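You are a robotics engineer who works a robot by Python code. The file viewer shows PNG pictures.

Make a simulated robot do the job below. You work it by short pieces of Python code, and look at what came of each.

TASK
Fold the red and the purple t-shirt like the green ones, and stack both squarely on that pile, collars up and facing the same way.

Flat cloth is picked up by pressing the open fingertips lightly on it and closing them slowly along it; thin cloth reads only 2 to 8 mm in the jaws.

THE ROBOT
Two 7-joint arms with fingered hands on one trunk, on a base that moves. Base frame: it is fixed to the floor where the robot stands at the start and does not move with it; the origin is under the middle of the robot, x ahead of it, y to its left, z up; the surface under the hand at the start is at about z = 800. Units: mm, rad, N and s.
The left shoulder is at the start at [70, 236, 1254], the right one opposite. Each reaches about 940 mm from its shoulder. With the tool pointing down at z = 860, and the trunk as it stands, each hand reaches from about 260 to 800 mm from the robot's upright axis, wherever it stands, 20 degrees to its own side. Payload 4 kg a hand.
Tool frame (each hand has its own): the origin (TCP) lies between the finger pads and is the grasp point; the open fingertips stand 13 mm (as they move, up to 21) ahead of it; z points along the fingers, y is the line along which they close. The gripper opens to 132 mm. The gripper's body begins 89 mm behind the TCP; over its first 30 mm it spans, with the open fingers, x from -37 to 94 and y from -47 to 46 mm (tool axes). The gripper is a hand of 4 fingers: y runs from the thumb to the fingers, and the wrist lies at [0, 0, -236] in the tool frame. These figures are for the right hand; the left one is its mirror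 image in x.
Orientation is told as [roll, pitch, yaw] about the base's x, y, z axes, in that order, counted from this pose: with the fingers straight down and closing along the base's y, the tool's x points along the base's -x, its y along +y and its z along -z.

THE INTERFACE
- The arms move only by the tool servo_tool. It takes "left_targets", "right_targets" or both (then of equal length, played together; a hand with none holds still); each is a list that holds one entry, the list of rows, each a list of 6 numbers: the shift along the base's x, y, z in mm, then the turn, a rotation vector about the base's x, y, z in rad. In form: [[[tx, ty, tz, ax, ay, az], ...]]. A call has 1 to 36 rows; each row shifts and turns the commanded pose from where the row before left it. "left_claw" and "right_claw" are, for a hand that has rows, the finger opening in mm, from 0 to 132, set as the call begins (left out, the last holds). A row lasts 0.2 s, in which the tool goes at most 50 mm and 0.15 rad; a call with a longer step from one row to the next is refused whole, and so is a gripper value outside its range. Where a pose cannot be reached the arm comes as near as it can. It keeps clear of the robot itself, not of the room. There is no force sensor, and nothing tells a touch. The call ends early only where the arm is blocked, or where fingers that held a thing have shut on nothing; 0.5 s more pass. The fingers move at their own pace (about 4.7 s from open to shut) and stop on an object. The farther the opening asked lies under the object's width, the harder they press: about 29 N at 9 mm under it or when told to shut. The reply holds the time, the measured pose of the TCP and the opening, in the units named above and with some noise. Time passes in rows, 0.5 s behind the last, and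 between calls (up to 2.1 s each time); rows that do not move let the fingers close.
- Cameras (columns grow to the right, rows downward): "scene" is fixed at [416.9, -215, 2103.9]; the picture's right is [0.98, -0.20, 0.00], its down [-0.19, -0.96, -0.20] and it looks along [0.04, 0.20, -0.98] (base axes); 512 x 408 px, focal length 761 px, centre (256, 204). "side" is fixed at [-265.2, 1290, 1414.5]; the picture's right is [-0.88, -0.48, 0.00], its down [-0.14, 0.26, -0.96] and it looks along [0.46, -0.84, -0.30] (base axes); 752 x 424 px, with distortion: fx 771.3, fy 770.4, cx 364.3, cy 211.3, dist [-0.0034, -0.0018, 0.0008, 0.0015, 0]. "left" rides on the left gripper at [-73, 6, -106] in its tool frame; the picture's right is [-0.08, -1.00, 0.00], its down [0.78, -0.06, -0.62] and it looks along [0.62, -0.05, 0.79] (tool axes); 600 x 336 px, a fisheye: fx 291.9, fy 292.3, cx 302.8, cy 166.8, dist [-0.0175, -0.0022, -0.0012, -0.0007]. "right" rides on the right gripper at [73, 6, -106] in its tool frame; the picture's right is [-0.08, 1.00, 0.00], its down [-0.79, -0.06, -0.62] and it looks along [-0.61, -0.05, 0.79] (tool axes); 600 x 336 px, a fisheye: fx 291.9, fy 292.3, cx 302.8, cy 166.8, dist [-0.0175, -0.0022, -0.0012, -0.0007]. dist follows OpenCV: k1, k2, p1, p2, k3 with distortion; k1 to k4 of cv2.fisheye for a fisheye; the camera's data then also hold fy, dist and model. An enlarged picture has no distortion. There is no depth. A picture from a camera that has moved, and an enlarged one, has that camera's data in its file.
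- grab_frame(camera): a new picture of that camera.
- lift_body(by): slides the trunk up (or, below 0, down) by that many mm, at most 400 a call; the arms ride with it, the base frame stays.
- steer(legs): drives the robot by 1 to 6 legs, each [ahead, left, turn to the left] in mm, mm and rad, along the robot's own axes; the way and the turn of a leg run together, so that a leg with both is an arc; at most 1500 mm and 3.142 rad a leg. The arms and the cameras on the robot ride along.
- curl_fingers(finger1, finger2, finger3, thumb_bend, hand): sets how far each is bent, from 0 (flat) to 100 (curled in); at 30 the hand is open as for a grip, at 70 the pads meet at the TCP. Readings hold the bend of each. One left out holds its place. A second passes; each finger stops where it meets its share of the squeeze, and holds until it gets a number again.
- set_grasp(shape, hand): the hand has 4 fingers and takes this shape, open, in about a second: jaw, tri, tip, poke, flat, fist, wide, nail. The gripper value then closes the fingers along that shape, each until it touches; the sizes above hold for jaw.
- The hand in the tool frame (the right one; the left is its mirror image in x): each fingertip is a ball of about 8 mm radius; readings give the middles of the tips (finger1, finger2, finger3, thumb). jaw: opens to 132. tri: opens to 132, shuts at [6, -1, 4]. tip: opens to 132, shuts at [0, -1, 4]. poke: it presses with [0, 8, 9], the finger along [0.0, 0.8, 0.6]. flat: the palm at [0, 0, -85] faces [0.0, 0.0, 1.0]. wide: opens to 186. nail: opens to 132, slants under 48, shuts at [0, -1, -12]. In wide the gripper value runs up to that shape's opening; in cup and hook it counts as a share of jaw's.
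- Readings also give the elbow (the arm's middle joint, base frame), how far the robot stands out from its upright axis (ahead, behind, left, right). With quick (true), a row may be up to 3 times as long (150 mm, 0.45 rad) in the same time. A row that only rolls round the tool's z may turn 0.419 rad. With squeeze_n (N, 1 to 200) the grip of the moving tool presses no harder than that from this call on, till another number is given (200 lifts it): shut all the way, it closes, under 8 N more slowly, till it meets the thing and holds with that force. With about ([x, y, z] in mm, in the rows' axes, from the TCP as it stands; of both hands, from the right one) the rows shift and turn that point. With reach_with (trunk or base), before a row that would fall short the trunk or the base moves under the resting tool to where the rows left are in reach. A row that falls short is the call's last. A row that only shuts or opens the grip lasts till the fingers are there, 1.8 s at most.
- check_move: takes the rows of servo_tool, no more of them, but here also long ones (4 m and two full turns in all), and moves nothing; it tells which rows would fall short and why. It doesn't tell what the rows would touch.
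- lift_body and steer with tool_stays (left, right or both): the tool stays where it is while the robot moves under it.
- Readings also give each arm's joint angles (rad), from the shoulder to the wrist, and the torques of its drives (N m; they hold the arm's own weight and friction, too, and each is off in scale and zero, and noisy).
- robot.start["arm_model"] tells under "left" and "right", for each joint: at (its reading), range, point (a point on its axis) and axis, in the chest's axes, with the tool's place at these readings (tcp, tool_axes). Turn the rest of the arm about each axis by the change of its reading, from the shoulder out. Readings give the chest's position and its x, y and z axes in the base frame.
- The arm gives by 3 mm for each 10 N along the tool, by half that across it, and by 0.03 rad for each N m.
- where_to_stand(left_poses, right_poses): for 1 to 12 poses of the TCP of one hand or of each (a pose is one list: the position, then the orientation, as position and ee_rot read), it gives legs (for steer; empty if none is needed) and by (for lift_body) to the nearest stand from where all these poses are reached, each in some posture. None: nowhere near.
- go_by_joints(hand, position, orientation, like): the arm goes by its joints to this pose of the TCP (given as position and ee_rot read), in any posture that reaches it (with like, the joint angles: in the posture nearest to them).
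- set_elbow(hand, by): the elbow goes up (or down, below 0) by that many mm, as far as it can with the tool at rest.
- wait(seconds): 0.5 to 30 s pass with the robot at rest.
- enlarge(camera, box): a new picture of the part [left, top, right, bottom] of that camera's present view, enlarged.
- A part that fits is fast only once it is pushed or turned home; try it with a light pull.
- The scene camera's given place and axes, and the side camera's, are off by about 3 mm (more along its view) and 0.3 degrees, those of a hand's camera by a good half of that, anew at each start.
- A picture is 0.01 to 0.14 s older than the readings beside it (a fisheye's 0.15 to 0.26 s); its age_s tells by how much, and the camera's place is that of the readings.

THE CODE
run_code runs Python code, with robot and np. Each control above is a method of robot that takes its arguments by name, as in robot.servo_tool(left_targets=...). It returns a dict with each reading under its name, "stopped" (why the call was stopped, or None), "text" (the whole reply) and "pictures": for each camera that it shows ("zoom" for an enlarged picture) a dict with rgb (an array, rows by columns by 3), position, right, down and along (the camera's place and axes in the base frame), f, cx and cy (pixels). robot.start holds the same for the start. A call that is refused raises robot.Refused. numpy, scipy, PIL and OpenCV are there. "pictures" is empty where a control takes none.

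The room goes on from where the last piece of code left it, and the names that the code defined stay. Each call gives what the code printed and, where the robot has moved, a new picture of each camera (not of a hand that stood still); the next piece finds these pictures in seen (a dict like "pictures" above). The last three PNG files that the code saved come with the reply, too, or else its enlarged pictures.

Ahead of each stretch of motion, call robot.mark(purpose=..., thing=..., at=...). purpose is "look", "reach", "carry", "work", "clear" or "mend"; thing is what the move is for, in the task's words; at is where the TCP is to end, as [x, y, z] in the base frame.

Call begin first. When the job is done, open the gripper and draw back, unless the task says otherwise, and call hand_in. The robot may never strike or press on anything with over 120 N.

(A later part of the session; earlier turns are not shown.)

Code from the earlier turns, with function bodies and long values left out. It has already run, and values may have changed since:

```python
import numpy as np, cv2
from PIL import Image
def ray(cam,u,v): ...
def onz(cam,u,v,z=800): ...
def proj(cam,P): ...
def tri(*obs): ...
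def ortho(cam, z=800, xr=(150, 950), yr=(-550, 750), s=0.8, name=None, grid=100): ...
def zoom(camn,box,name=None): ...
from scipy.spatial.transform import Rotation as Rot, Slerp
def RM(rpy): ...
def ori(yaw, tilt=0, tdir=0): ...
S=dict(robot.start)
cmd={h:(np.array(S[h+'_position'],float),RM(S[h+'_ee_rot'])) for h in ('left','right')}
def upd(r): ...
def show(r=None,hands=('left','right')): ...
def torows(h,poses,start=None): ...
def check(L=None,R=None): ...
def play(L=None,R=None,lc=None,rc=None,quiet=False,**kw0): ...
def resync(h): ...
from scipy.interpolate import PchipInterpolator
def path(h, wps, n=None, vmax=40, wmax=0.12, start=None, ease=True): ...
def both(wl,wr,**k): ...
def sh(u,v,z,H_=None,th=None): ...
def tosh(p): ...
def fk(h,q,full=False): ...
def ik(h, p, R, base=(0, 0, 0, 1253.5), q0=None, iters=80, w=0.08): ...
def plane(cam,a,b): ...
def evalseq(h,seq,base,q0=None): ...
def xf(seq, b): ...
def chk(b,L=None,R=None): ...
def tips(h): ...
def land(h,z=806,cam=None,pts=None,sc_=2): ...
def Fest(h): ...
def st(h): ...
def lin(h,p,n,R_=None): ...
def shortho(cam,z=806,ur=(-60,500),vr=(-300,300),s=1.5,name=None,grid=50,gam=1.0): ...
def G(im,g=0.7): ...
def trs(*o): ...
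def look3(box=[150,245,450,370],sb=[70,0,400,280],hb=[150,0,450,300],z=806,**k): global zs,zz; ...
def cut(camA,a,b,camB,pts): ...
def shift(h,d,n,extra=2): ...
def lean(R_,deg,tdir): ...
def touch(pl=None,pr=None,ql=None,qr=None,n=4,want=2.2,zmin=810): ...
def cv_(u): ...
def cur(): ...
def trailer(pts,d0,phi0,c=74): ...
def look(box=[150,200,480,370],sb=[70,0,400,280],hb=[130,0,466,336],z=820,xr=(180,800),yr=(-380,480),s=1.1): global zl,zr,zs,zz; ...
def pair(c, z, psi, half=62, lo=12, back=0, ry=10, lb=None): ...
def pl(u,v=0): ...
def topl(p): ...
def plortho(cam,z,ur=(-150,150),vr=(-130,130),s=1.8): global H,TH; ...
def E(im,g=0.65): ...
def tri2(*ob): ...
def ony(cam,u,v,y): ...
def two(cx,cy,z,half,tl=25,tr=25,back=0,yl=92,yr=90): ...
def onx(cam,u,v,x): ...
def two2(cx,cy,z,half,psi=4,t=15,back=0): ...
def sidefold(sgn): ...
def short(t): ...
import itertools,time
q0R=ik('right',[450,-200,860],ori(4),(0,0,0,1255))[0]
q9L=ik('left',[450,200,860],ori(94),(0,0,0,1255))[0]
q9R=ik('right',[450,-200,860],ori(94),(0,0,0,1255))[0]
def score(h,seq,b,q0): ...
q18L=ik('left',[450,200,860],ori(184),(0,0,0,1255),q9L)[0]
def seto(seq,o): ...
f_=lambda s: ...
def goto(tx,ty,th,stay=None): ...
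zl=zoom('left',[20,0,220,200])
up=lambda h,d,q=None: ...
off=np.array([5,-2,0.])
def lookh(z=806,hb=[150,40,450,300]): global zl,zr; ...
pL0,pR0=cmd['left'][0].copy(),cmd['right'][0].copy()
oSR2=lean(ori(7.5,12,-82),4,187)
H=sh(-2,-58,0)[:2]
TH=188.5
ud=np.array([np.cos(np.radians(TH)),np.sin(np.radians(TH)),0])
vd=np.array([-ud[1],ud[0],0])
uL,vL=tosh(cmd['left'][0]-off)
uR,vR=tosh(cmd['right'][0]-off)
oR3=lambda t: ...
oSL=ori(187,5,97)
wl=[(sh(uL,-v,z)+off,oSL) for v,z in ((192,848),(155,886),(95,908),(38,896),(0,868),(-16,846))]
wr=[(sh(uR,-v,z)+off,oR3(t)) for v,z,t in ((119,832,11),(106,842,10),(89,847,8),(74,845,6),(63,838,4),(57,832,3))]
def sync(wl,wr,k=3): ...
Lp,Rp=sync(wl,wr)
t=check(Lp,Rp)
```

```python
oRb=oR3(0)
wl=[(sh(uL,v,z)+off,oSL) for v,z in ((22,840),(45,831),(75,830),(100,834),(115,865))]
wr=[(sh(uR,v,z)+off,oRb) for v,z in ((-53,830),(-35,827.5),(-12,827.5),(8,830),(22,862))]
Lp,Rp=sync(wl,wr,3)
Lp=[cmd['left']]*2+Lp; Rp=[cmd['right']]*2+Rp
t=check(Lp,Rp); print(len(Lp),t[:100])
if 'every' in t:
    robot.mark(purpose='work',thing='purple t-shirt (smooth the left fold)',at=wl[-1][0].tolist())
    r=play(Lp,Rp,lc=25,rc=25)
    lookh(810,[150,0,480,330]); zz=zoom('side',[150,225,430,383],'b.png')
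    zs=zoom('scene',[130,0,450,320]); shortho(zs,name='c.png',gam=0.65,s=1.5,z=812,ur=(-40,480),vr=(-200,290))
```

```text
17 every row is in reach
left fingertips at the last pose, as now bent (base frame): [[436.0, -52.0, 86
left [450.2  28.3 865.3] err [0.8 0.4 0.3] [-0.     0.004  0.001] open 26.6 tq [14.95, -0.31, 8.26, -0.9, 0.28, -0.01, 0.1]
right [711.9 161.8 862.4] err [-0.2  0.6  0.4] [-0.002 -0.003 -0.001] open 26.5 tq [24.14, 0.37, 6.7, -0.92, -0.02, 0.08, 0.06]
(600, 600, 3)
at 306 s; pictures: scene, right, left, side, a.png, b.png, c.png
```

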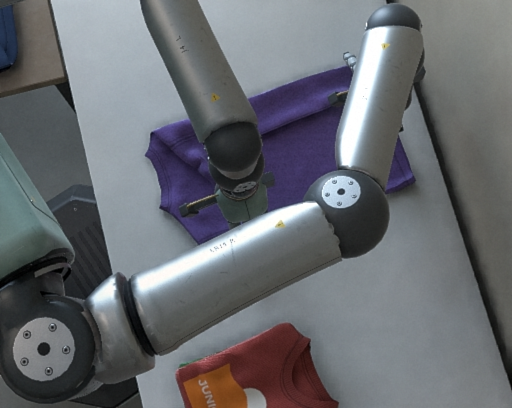

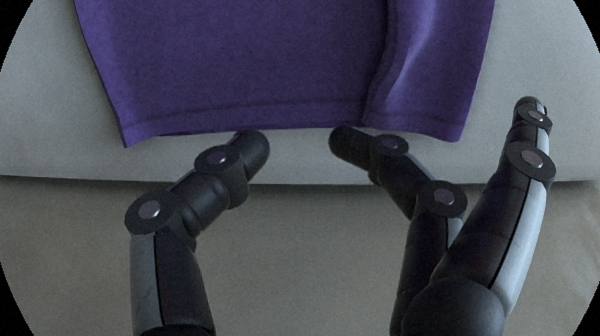

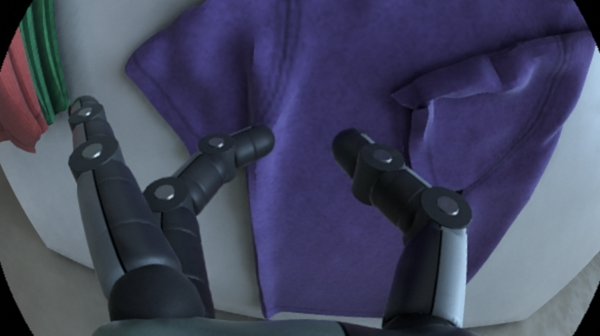

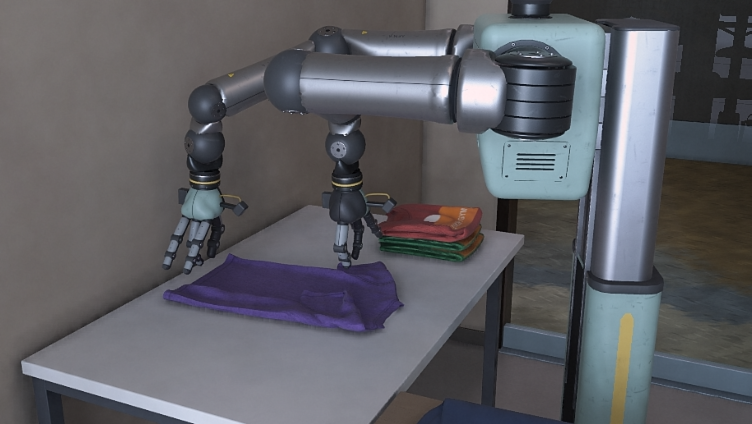

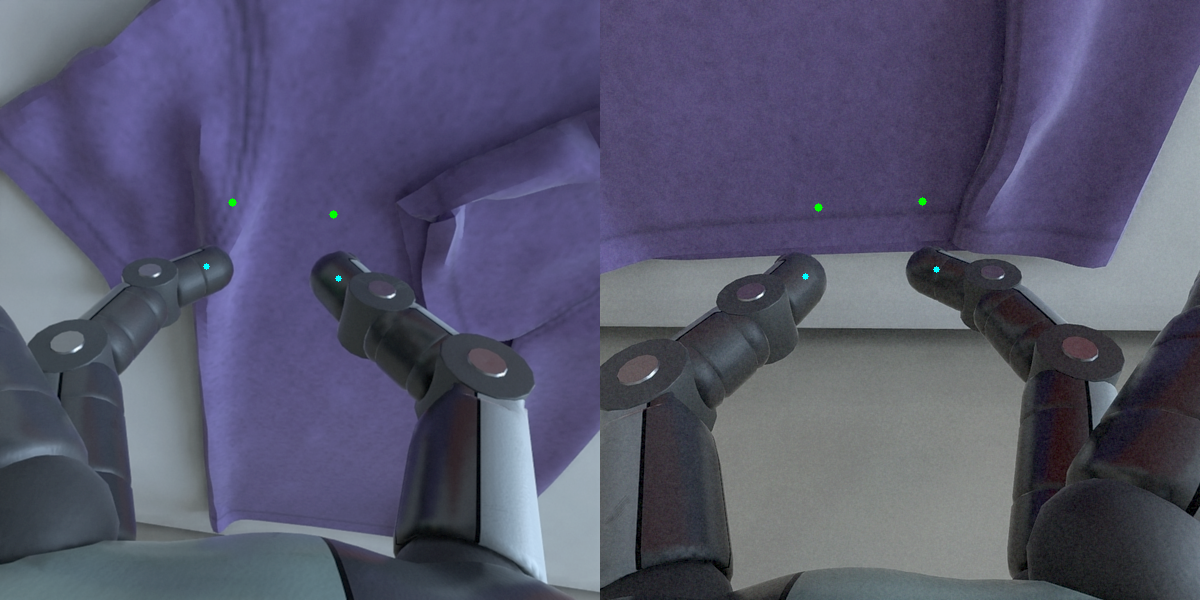

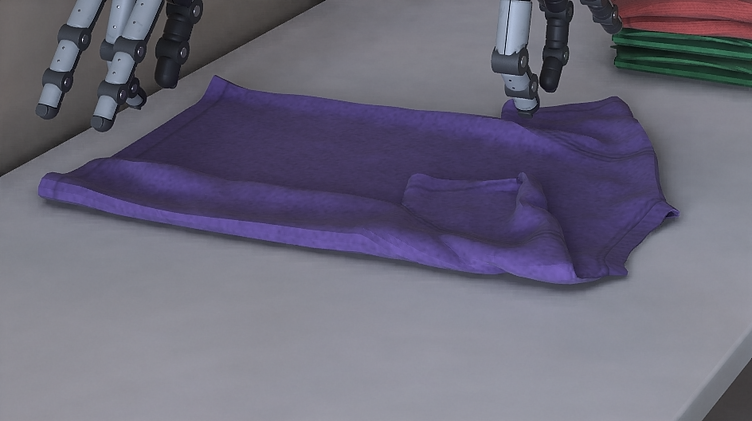

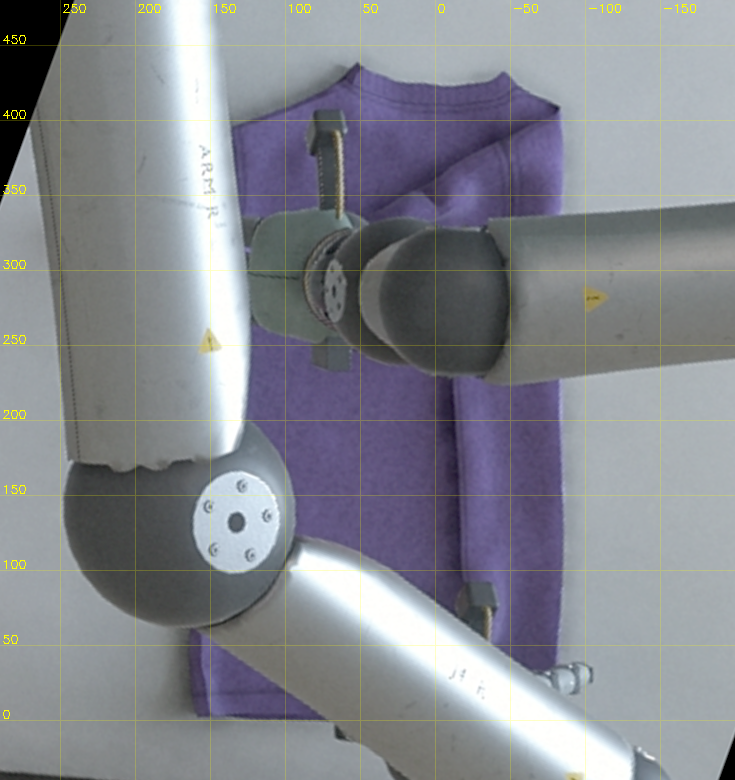

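```python
c=zoom('left',[360,10,560,210]); d=zoom('left',[90,0,330,240]); Image.fromarray(G(np.hstack([c['rgb'],d['rgb']]),0.6)).save('a.png')
z2=zoom('side',[285,255,405,335]); Image.fromarray(G(z2['rgb'],0.7)).save('b.png')
print('hemR',tosh(np.array(tri((zz,216,75),(zl,215,532))[0])-off),tri2((zz,216,75),(zl,215,532)))
rc=seen['right']
for nm,(u,v) in dict(hemR=(125,147),flap=(365,126),fold=(460,142)).items(): print(nm,tosh(onz(rc,u,v,812)-off))
lc=seen['left']
for nm,(u,v) in dict(slvtop=(125,68),cuff=(190,150),sleeveL=(391,95)).items(): print(nm,tosh(onz(lc,u,v,812)-off))
```

```text
hemR [  6.  151.3] ([750.8, 36.2, 825.9], [1.0, 1.0])
hemR [  0.2 159. ]
flap [  1.  -15.4]
fold [-15.7 -88.6]
slvtop [323.2 242.6]
cuff [258.2 199.9]
sleeveL [312.6  66.8]
at 306 s; pictures: a.png, b.png
```

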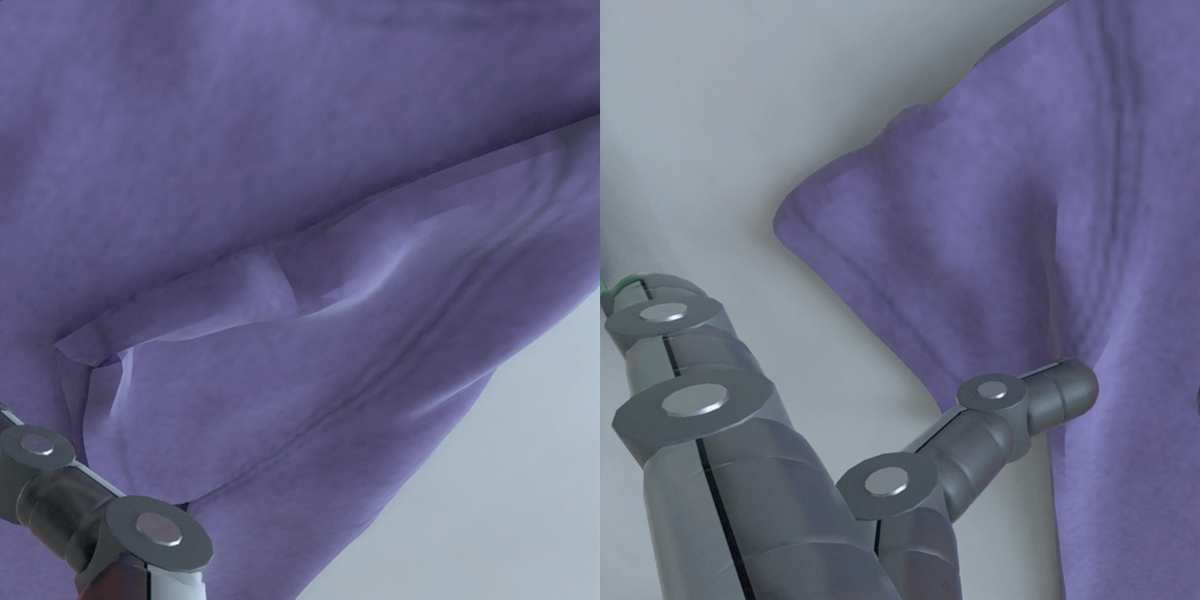

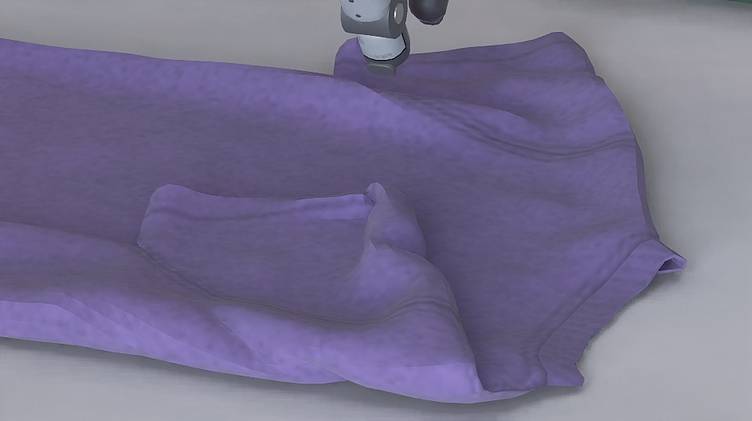

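```python
oHL=lambda t,bk=4:lean(ori(188.5,t,98.5),bk,188); oSRr=ori(8.5,5,-81.5)
hemR=[(sh(26,v,z)+off,oHL(t)) for v,z,t in ((145,816,0),(89,847,2),(-10,828,0))]
slvR=[(sh(305,v,z)+off,oSRr) for v,z in ((218,817),(95,908),(-100,836))]
half=[two2(*(sh(u,0,0)+off)[:2],z,58,psi=8.5,t=12,back=bk) for u,z,bk in ((20,818,3),(270,942,0),(430,843,0))]
for b in itertools.product((52,70),(29,),(0.08,0.14,0.2,0.26,0.32),(1255,1290)):
    print(b,'Rf',f_(score('left',hemR,b,q18L)),f_(score('right',slvR,b,q0R)),'half',f_(score('left',[w[0] for w in half],b,q9L)),f_(score('right',[w[1] for w in half],b,q9R)))
```

```text
(52, 29, 0.08, 1255) Rf  46/0.02/j2   0/0.13/j2 half  26/0.02/j4   0/0.17/j2
(52, 29, 0.08, 1290) Rf 112/0.02/j2   0/0.13/j2 half   0/0.05/j4   0/0.13/j2
(52, 29, 0.14, 1255) Rf 107/0.02/j2   0/0.20/j2 half   7/0.02/j4   0/0.18/j4
(52, 29, 0.14, 1290) Rf 176/0.02/j2   0/0.20/j2 half   0/0.09/j4   0/0.25/j2
(52, 29, 0.2, 1255) Rf 168/0.02/j2   0/0.26/j2 half   0/0.04/j4   0/0.14/j4
(52, 29, 0.2, 1290) Rf 204/0.02/j2   0/0.26/j2 half   0/0.12/j4   0/0.22/j4
(52, 29, 0.26, 1255) Rf 177/0.02/j2   0/0.28/j5 half   0/0.08/j4   0/0.11/j4
(52, 29, 0.26, 1290) Rf 208/0.02/j3   0/0.27/j5 half   0/0.16/j4   0/0.18/j4
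(52, 29, 0.32, 1255) Rf 179/0.02/j2   0/0.25/j4 half   0/0.12/j4   0/0.07/j4
(52, 29, 0.32, 1290) Rf 178/0.02/j3   0/0.26/j5 half   0/0.11/j3   0/0.15/j4
(70, 29, 0.08, 1255) Rf   0/0.04/j2   0/0.12/j2 half  50/0.02/j4   0/0.19/j4
(70, 29, 0.08, 1290) Rf   8/0.02/j2   0/0.12/j2 half   2/0.02/j4   0/0.20/j2
(70, 29, 0.14, 1255) Rf  39/0.02/j2   0/0.19/j2 half  30/0.02/j4   0/0.15/j4
(70, 29, 0.14, 1290) Rf  67/0.02/j2   0/0.19/j2 half   0/0.05/j4   0/0.23/j4
(70, 29, 0.2, 1255) Rf  72/0.02/j2   0/0.25/j2 half  11/0.02/j4   0/0.11/j4
(70, 29, 0.2, 1290) Rf 134/0.02/j2   0/0.25/j2 half   0/0.08/j4   0/0.19/j4
(70, 29, 0.26, 1255) Rf 130/0.02/j2   0/0.25/j4 half   0/0.04/j4   0/0.08/j4
(70, 29, 0.26, 1290) Rf 174/0.02/j2   0/0.27/j5 half   0/0.12/j4   0/0.16/j4
(70, 29, 0.32, 1255) Rf 174/0.02/j2   0/0.20/j4 half   0/0.07/j4   0/0.04/j4
(70, 29, 0.32, 1290) Rf 171/0.02/j2   0/0.25/j4 half   0/0.15/j4   0/0.12/j4
at 306 s; pictures: none, as the robot has not moved
```

```python
for bk in (12,18):
  hemR=[(sh(26,v,z)+off,oHL(t,b_)) for v,z,t,b_ in ((145,816,1,bk),(89,847,3,bk),(-10,828,1,8))]
  for b in itertools.product((52,70),(29,10),(0.08,0.14,0.2),(1255,)):
    print(bk,b,'Rf',f_(score('left',hemR,b,q18L)),f_(score('right',slvR,b,q0R)),'half',f_(score('left',[w[0] for w in half],b,q9L)),f_(score('right',[w[1] for w in half],b,q9R)))
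```

```text
12 (52, 29, 0.08, 1255) Rf   0/0.17/j2   0/0.13/j2 half  26/0.02/j4   0/0.17/j2
12 (52, 29, 0.14, 1255) Rf  18/0.02/j2   0/0.20/j2 half   7/0.02/j4   0/0.18/j4
12 (52, 29, 0.2, 1255) Rf  93/0.02/j2   0/0.26/j2 half   0/0.04/j4   0/0.14/j4
12 (52, 10, 0.08, 1255) Rf   0/0.24/j2   0/0.08/j2 half  30/0.02/j4   0/0.11/j2
12 (52, 10, 0.14, 1255) Rf   0/0.07/j2   0/0.14/j2 half  11/0.02/j4   0/0.23/j2
12 (52, 10, 0.2, 1255) Rf  59/0.02/j2   0/0.21/j2 half   0/0.04/j4   0/0.19/j4
12 (70, 29, 0.08, 1255) Rf   0/0.25/j2   0/0.12/j2 half  50/0.02/j4   0/0.19/j4
12 (70, 29, 0.14, 1255) Rf   0/0.12/j2   0/0.19/j2 half  30/0.02/j4   0/0.15/j4
12 (70, 29, 0.2, 1255) Rf  47/0.02/j2   0/0.25/j2 half  11/0.02/j4   0/0.11/j4
12 (70, 10, 0.08, 1255) Rf   0/0.28/j5   0/0.07/j2 half  54/0.02/j4   0/0.17/j2
12 (70, 10, 0.14, 1255) Rf   0/0.19/j2   0/0.13/j2 half  35/0.02/j4   0/0.20/j4
12 (70, 10, 0.2, 1255) Rf   0/0.04/j2   0/0.20/j2 half  15/0.02/j4   0/0.16/j4
18 (52, 29, 0.08, 1255) Rf   0/0.26/j5   0/0.13/j2 half  26/0.02/j4   0/0.17/j2
18 (52, 29, 0.14, 1255) Rf   0/0.16/j2   0/0.20/j2 half   7/0.02/j4   0/0.18/j4
18 (52, 29, 0.2, 1255) Rf  10/0.02/j2   0/0.26/j2 half   0/0.04/j4   0/0.14/j4
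18 (52, 10, 0.08, 1255) Rf   0/0.27/j5   0/0.08/j2 half  30/0.02/j4   0/0.11/j2
18 (52, 10, 0.14, 1255) Rf   0/0.23/j2   0/0.14/j2 half  11/0.02/j4   0/0.23/j2
18 (52, 10, 0.2, 1255) Rf   0/0.10/j2   0/0.21/j2 half   0/0.04/j4   0/0.19/j4
18 (70, 29, 0.08, 1255) Rf   0/0.27/j5   0/0.12/j2 half  50/0.02/j4   0/0.19/j4
18 (70, 29, 0.14, 1255) Rf   0/0.23/j2   0/0.19/j2 half  30/0.02/j4   0/0.15/j4
18 (70, 29, 0.2, 1255) Rf   0/0.11/j2   0/0.25/j2 half  11/0.02/j4   0/0.11/j4
18 (70, 10, 0.08, 1255) Rf   0/0.28/j5   0/0.07/j2 half  54/0.02/j4   0/0.17/j2
18 (70, 10, 0.14, 1255) Rf   0/0.27/j5   0/0.13/j2 half  35/0.02/j4   0/0.20/j4
18 (70, 10, 0.2, 1255) Rf   0/0.18/j2   0/0.20/j2 half  15/0.02/j4   0/0.16/j4
at 306 s; pictures: none, as the robot has not moved
```

```python
bN=(52,14,0.14,S['chest position'][2])
tL=(sh(26,143,868)+off,oHL(1,15)); tR=(sh(305,214,872)+off,oSRr)
(pl_,ql_),=xf([tL],bN); (pr_,qr_),=xf([tR],bN); print(pl_.round(0),pr_.round(0))
wl=[((470,160,885),lean(ori(192,5,100),3,195)),((570,262,890),lean(ori(198,3,100),9,200)),(pl_,ql_)]
wr=[((690,60,885),lean(ori(13,3,-80),6,195)),((590,-5,890),lean(ori(18,5,-75),3,200)),(pr_,qr_)]
Lp,Rp=both(wl,wr,vmax=38)
print(len(Lp),' | '.join(l[:250] for l in check(Lp,Rp).split('\n') if 'fingertips' not in l))
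for l,r_ in list(zip(Lp,Rp))[::2]: print(l[0].round(0),r_[0].round(0),round(np.linalg.norm(l[0]-r_[0])))
```

```text
[700. 231. 868.] [473.  54. 872.]
13 every row is in reach
[450.  42. 868.] [712. 149. 865.] 283
[457. 108. 879.] [702.  91. 880.] 245
[475. 174. 886.] [677.  42. 887.] 241
[525. 241. 889.] [619.   1. 890.] 257
[588. 262. 889.] [561.  -2. 889.] 265
[657. 251. 878.] [504.  26. 879.] 273
[700. 231. 868.] [473.  54. 872.] 288
at 306 s; pictures: scene, side
```

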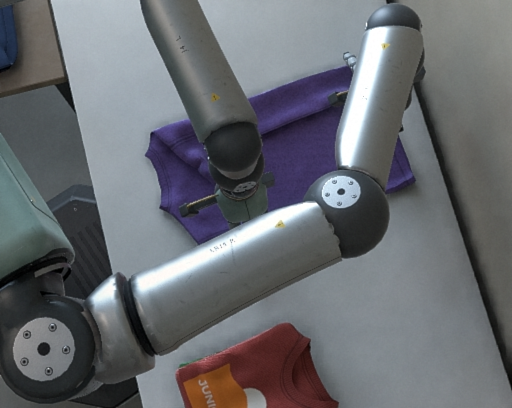

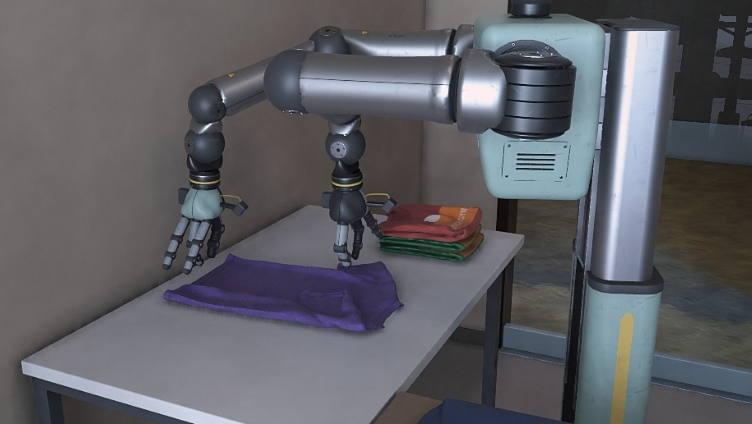

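```python
wl=[((468,170,885),lean(ori(192,5,100),3,195)),((570,278,890),lean(ori(198,3,100),9,200)),(pl_,ql_)]
wr=[((692,55,885),lean(ori(13,3,-80),6,195)),((590,-15,890),lean(ori(18,5,-75),3,200)),(pr_,qr_)]
Lp,Rp=both(wl,wr,vmax=38)
t=check(Lp,Rp); print(t[:30])
if 'every' in t:
    robot.mark(purpose='reach',thing='purple t-shirt right sleeve and hem',at=tR[0].tolist())
    r=play(Lp,Rp,lc=31,rc=31)
    if not r['stopped']:
        goto(*bN[:3]); show()
        lookh(810,[150,20,450,320]); zz=zoom('side',[180,200,430,341],'b.png')
        zs=zoom('scene',[130,0,450,320]); shortho(zs,name='c.png',gam=0.65,s=1.5,z=812,ur=(-40,480),vr=(-200,290))
```

```text
every row is in reach
left fin
left [700.3 232.  868.7] err [0.  1.3 0.7] [ 0.002  0.003 -0.   ] open 32.2 tq [21.55, 0.35, 5.28, -2.47, 0.4, -0.23, 0.07]
right [472.5  55.1 872.7] err [-0.3  0.8  0.7] [ 0.     0.003 -0.003] open 30.8 tq [16.81, -0.62, 7.55, 1.47, 0.22, 0.14, 0.09]
steer None [53.0, 13.8, 0.133] [55.8, 13.1, 1255.9]
left [728.9  39.9 868.2] err [0. 0. 0.] [0. 0. 0.] open 32.2 tq [21.66, 0.6, 5.11, -2.99, 0.34, -0.38, 0.08]
right [463.5 -70.6 872.5] err [0. 0. 0.] [0. 0. 0.] open 30.8 tq [16.94, -1.08, 7.58, 1.46, 0.09, 0.16, 0.11]
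(600, 600, 3)
at 312 s; pictures: scene, right, left, side, a.png, b.png, c.png
```

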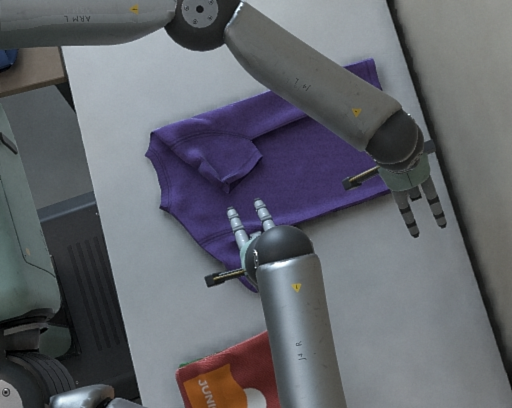

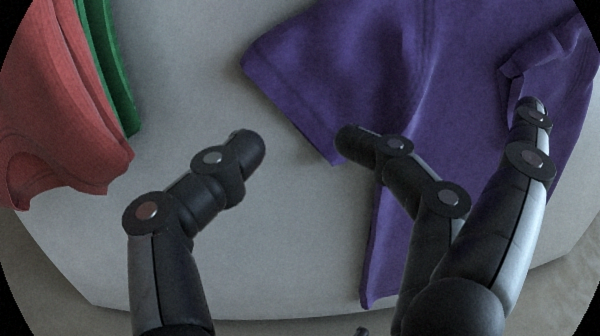

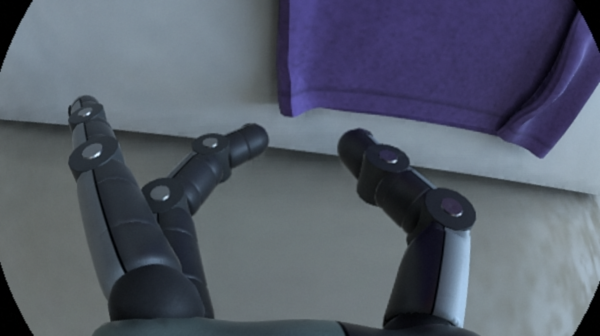

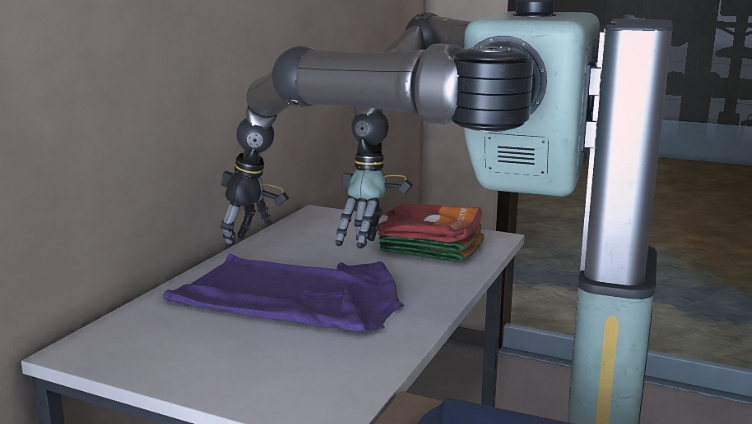

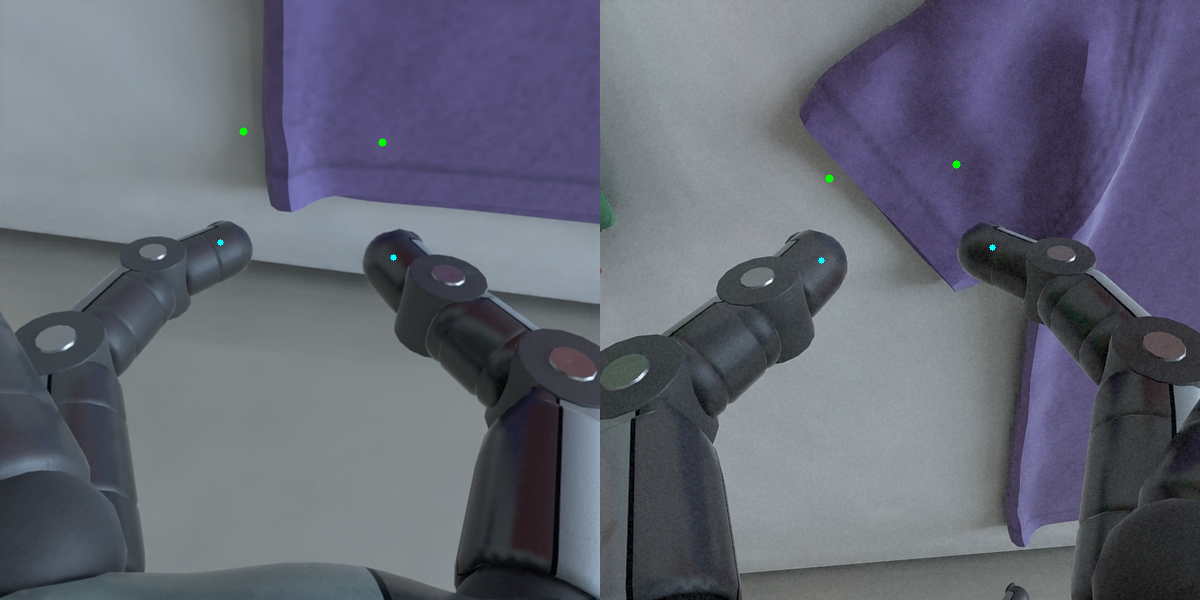

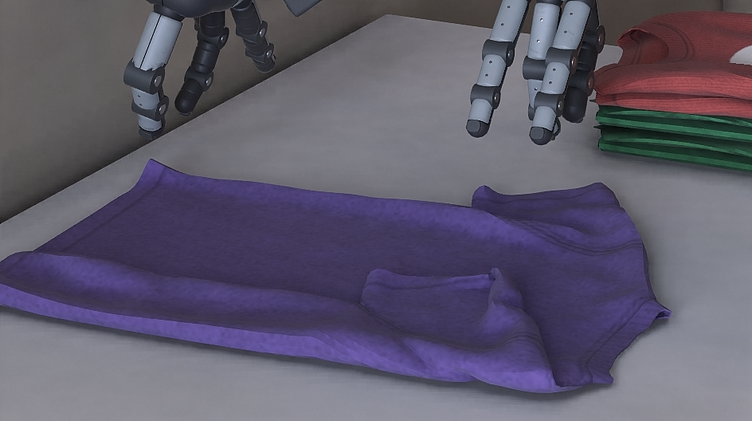

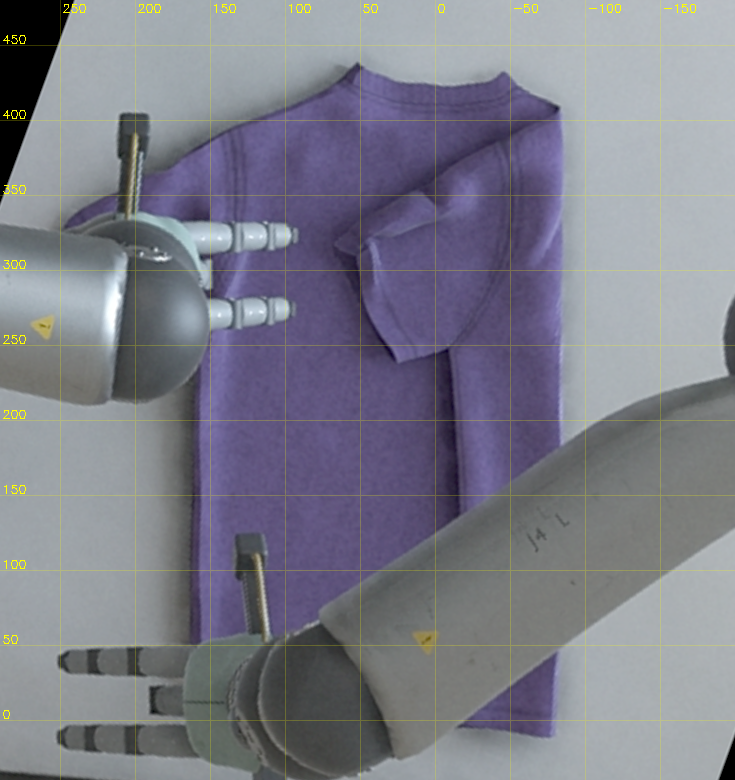

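```python
pl2=cmd['left'][0]+ud*1; pl2[2]=814; pr2=cmd['right'][0]+vd*3+ud*1; pr2[2]=815
qL_,qR_=tL[1],tR[1]
t=check(lin('left',pl2,4,qL_),lin('right',pr2,4,qR_)); print(t[:330])
if 'every' in t:
    robot.mark(purpose='reach',thing='purple t-shirt right sleeve and hem',at=pr2.tolist())
    play(lin('left',pl2+[0,0,14],3,qL_),lin('right',pr2+[0,0,14],3,qR_),quiet=True)
    touch(pl2,pr2,qL_,qR_,n=3,zmin=808)
    show(); print(tips('left').round(0),tips('right').round(0))
    lookh(810,[200,60,400,260]); zz=zoom('side',[190,200,410,324],'b.png')
```

```text
every row is in reach
left fingertips at the last pose, as now bent (base frame): [[718.0, -63.0, 821.0], [733.0, 17.0, 810.0], [762.0, -58.0, 834.0], [725.0, 65.0, 811.0]]
right fingertips at the last pose, as now bent (base frame): [[425.0, 24.0, 837.0], [459.0, -50.0, 812.0], [471.0, 30.0, 836.0], [466.0, -97.0, 809.0]]
left z 814.0 give 3.7
right z 815.0 give 3.0
left [727.9  41.4 817.7] err [-0.   1.6  3.7] [ 0.008 -0.006 -0.002] open 32.6 tq [16.66, -1.41, 3.12, -2.16, 0.28, 0.32, 0.09]
right [463.2 -73.4 818. ] err [0.2 0.3 3. ] [-0.004 -0.006  0.002] open 31.8 tq [14.45, -0.52, 5.76, 0.78, 0.72, 0.03, 0.07]
[[717. -62. 823.]
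 [732.  17. 813.]
 [760. -59. 837.]
 [725.  66. 814.]] [[425.  23. 839.]
 [460. -50. 815.]
 [471.  29. 838.]
 [466. -96. 812.]]
(600, 600, 3)
at 314 s; pictures: scene, right, left, side, a.png, b.png
```

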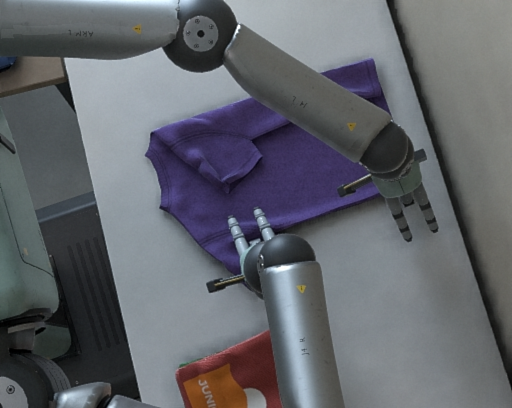

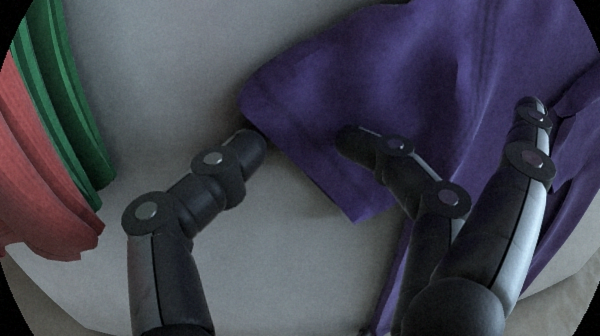

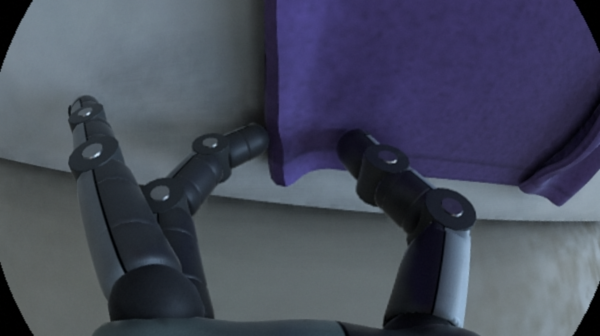

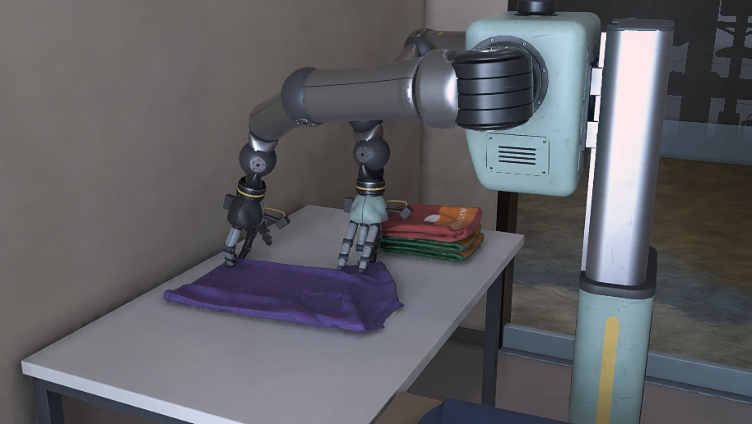

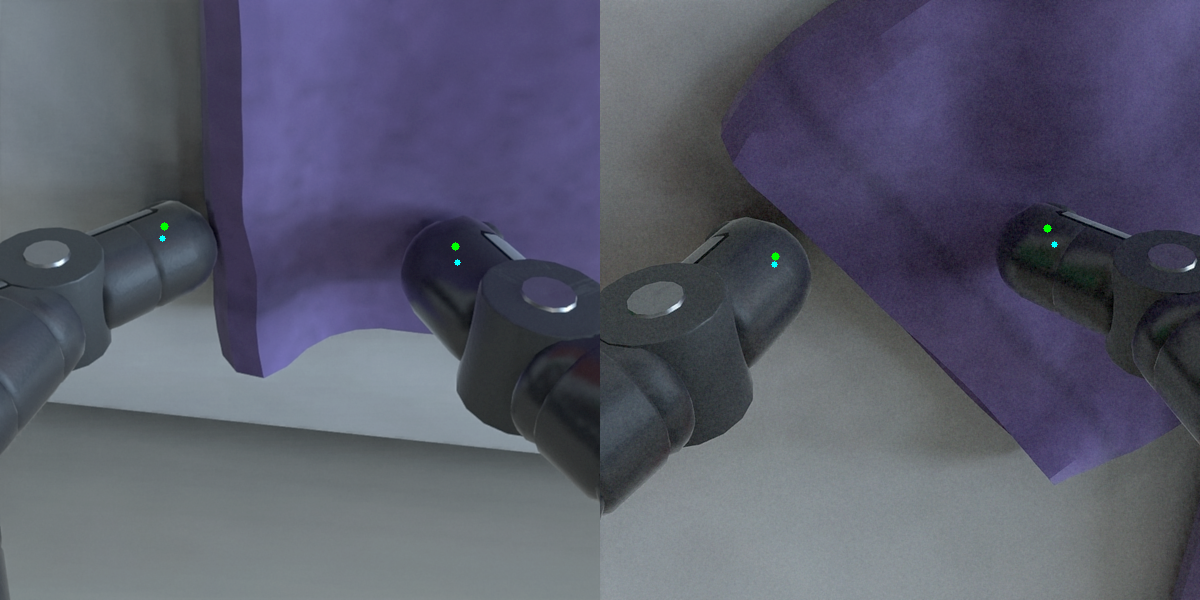

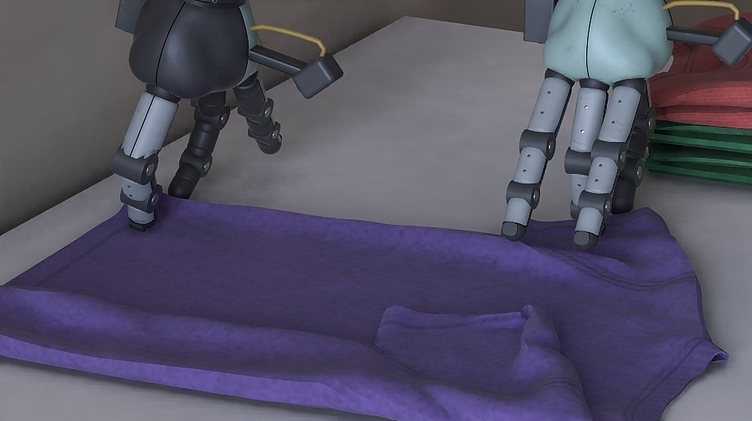

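```python
r=play(shift('left',-vd*14+[0,0,0.8],6),shift('right',-vd*14+[0,0,0.5],6),lc=0,rc=0)
lookh(810,[200,60,400,260]); zz=zoom('side',[190,200,410,324],'b.png')
print(tosh(cmd['left'][0]-off),tosh(cmd['right'][0]-off))
```

```text
left [726.7  54.  818.7] err [0.9 0.4 3.9] [ 0.003 -0.007 -0.002] open 0.0 tq [16.77, -0.39, 3.58, -2.3, 0.01, 0.12, 0.07]
right [461.6 -59.6 818.8] err [0.7 0.3 3.3] [-0.001 -0.005  0.004] open 0.0 tq [13.39, -0.83, 5.32, 1.89, 0.6, 0.04, 0.11]
(600, 600, 3)
[ 28.2 130.4] [307.  203.5]
at 317 s; pictures: scene, right, left, side, a.png, b.png
```

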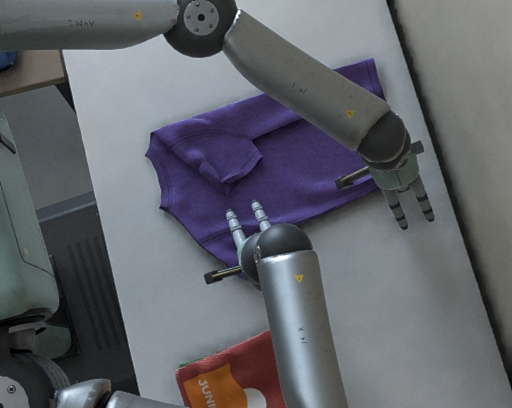

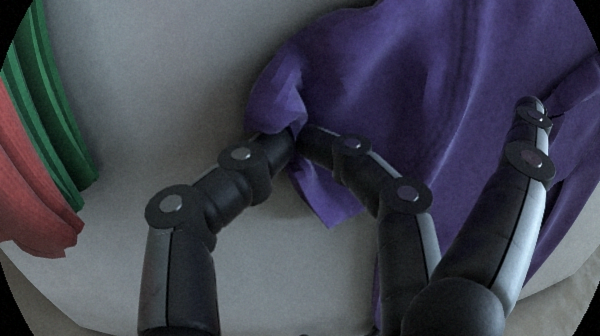

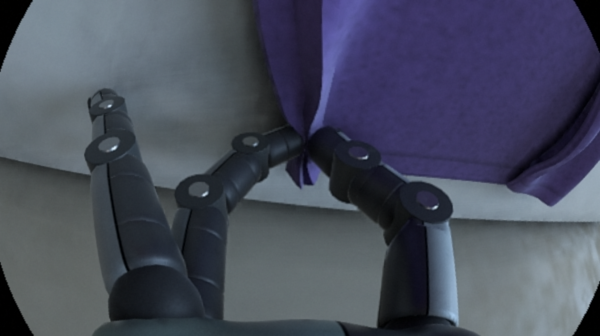

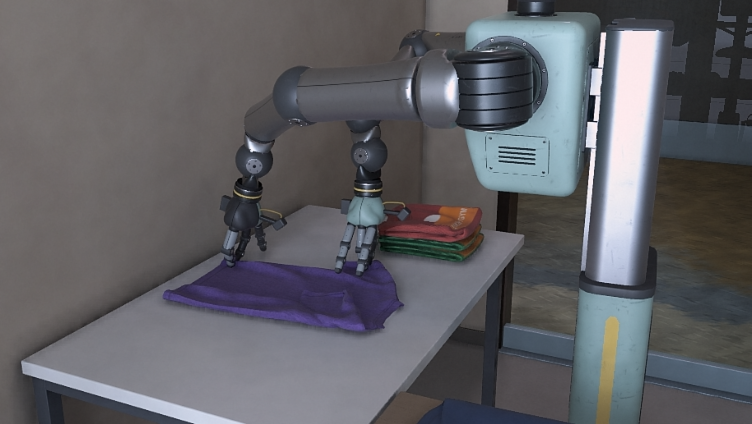

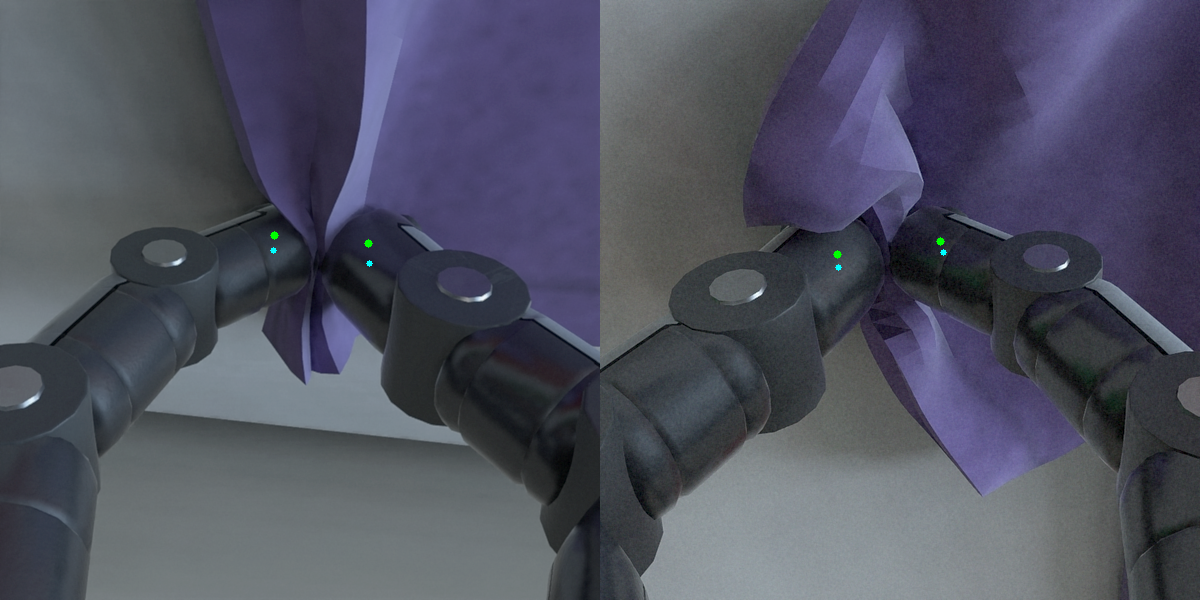

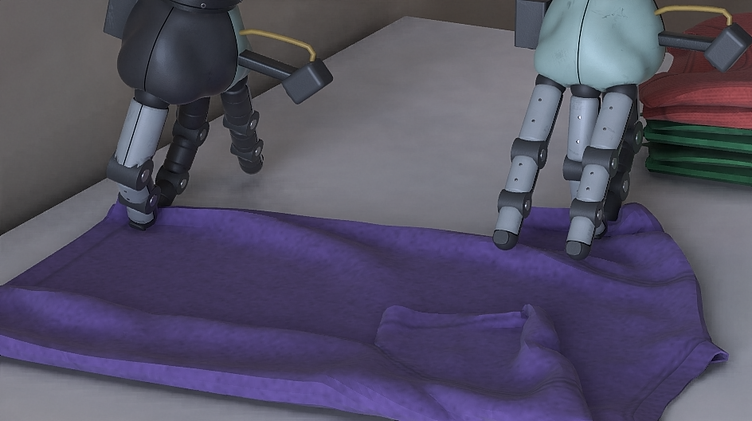

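```python
uL,vL=tosh(cmd['left'][0]-off); uR,vR=tosh(cmd['right'][0]-off)
wr=[(sh(uR,v,z)+off,oSRr) for v,z in ((194,846),(158,885),(98,907),(42,897),(5,871),(-10,851))]
wl=[(sh(uL,v,z)+off,oHL(t,b_)) for v,z,t,b_ in ((124,829,1,15),(110,840,2,14),(94,845,2,13),(80,843,2,12),(70,838,1,11),(64,832,1,10))]
Lp,Rp=sync(wl,wr)
t=check(Lp,Rp); print(len(Lp),t[:200])
if 'every' in t:
    robot.mark(purpose='work',thing='purple t-shirt (fold the right side in)',at=wr[-1][0].tolist())
    r=play(Lp,Rp)
    lookh(810,[150,0,450,300]); zz=zoom('side',[150,215,430,373],'b.png')
    zs=zoom('scene',[130,0,450,320]); shortho(zs,name='c.png',gam=0.65,s=1.6,z=812,ur=(-40,480),vr=(-160,200))
```

```text
18 every row is in reach
left fingertips at the last pose, as now bent (base frame): [[707.0, 26.0, 833.0], [718.0, 114.0, 826.0], [751.0, 30.0, 844.0], [715.0, 131.0, 828.0]]
right fingertips at the las
left [716.6 119.3 832.1] err [0.6 0.  0.1] [-0.003 -0.004 -0.003] open 0.0 tq [21.67, -0.36, 6.5, -2.86, 0.18, -0.12, 0.16]
right [429.3 152.8 851.4] err [-0.   1.5  0.4] [-0.002  0.002  0.004] open 0.0 tq [17.97, 0.66, 8.48, 1.45, 0.23, 0.05, 0.14]
(600, 600, 3)
at 321 s; pictures: scene, right, left, side, a.png, b.png, c.png
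```

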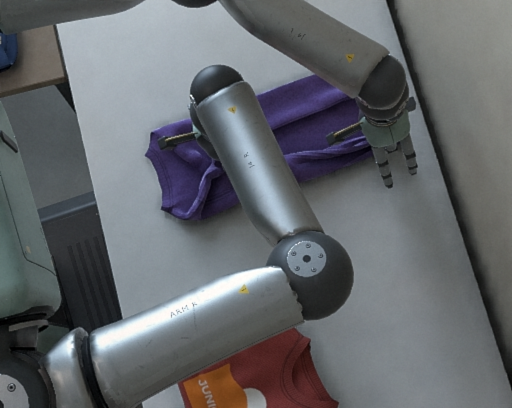

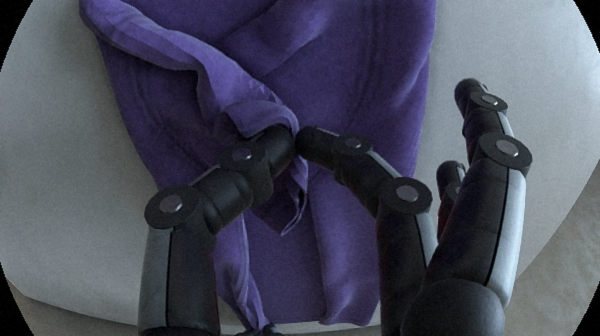

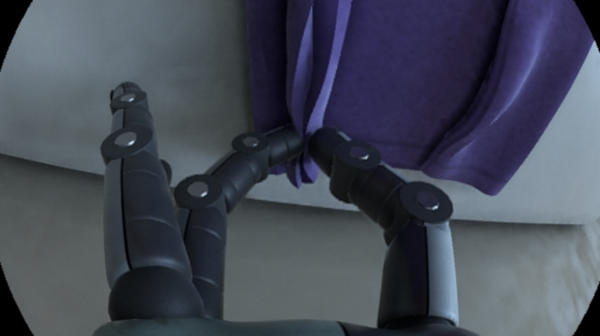

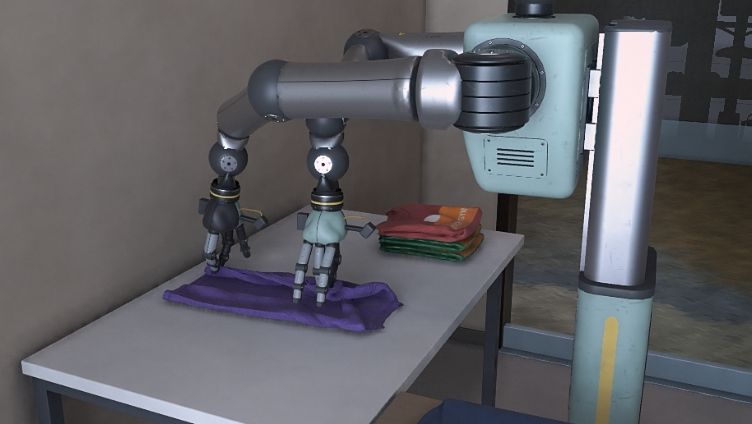

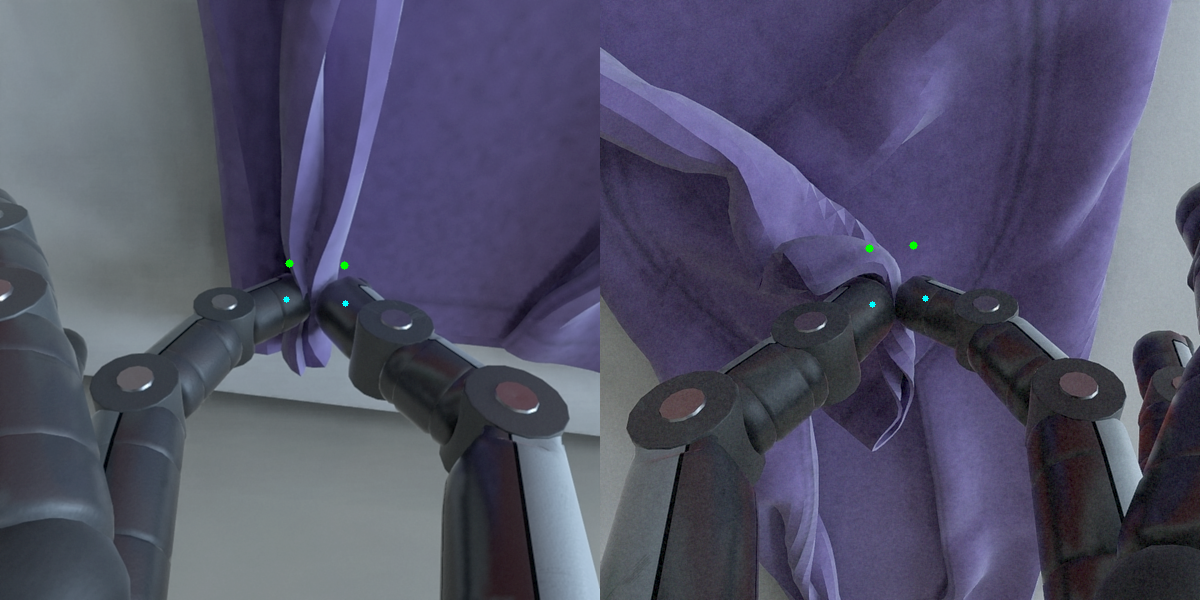

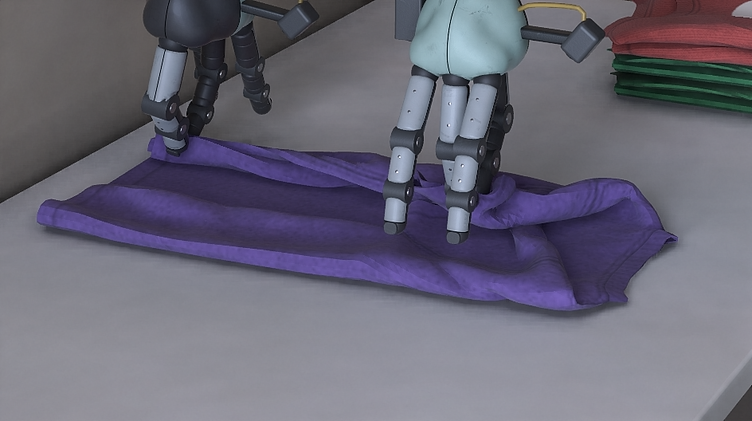

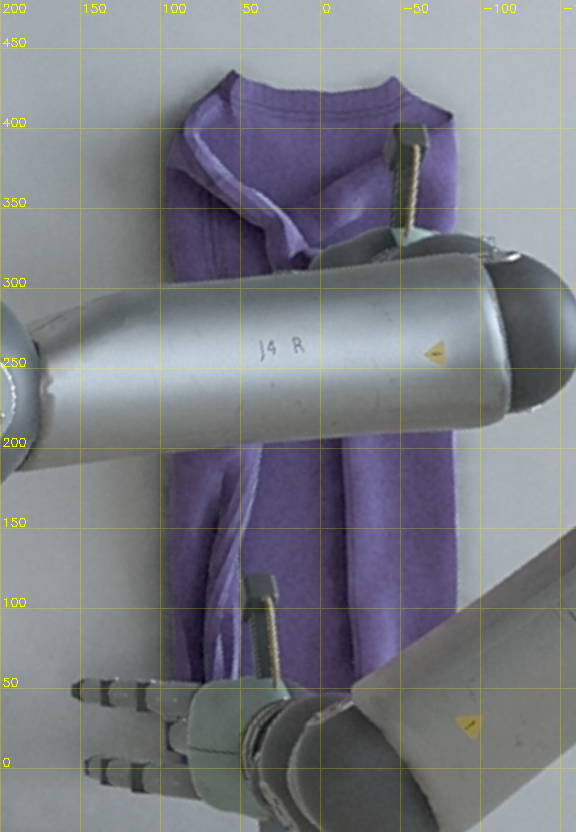

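```python
uR=313
r=play(lin('left',sh(uL-1,55,832)+off,3,oHL(1,9)),lin('right',sh(uR,-23,849)+off,3))
lookh(810,[150,0,450,300]); zz=zoom('side',[270,245,430,335],'b.png')
zs=zoom('scene',[130,0,450,320]); shortho(zs,name='c.png',gam=0.65,s=1.6,z=812,ur=(-40,480),vr=(-160,200))
```

```text
left [715.9 128.4 831.6] err [ 0.3  0.1 -0.4] [-0.005  0.    -0.003] open 0.0 tq [21.87, -0.51, 5.14, -2.66, 0.28, -0.26, 0.11]
right [421.4 164.8 849.3] err [-0.1  1.6  0.3] [-0.001 -0.     0.004] open 0.0 tq [17.26, 0.96, 8.6, 1.3, 0.32, 0.1, 0.04]
(600, 600, 3)
at 322 s; pictures: scene, right, left, side, a.png, b.png, c.png
```

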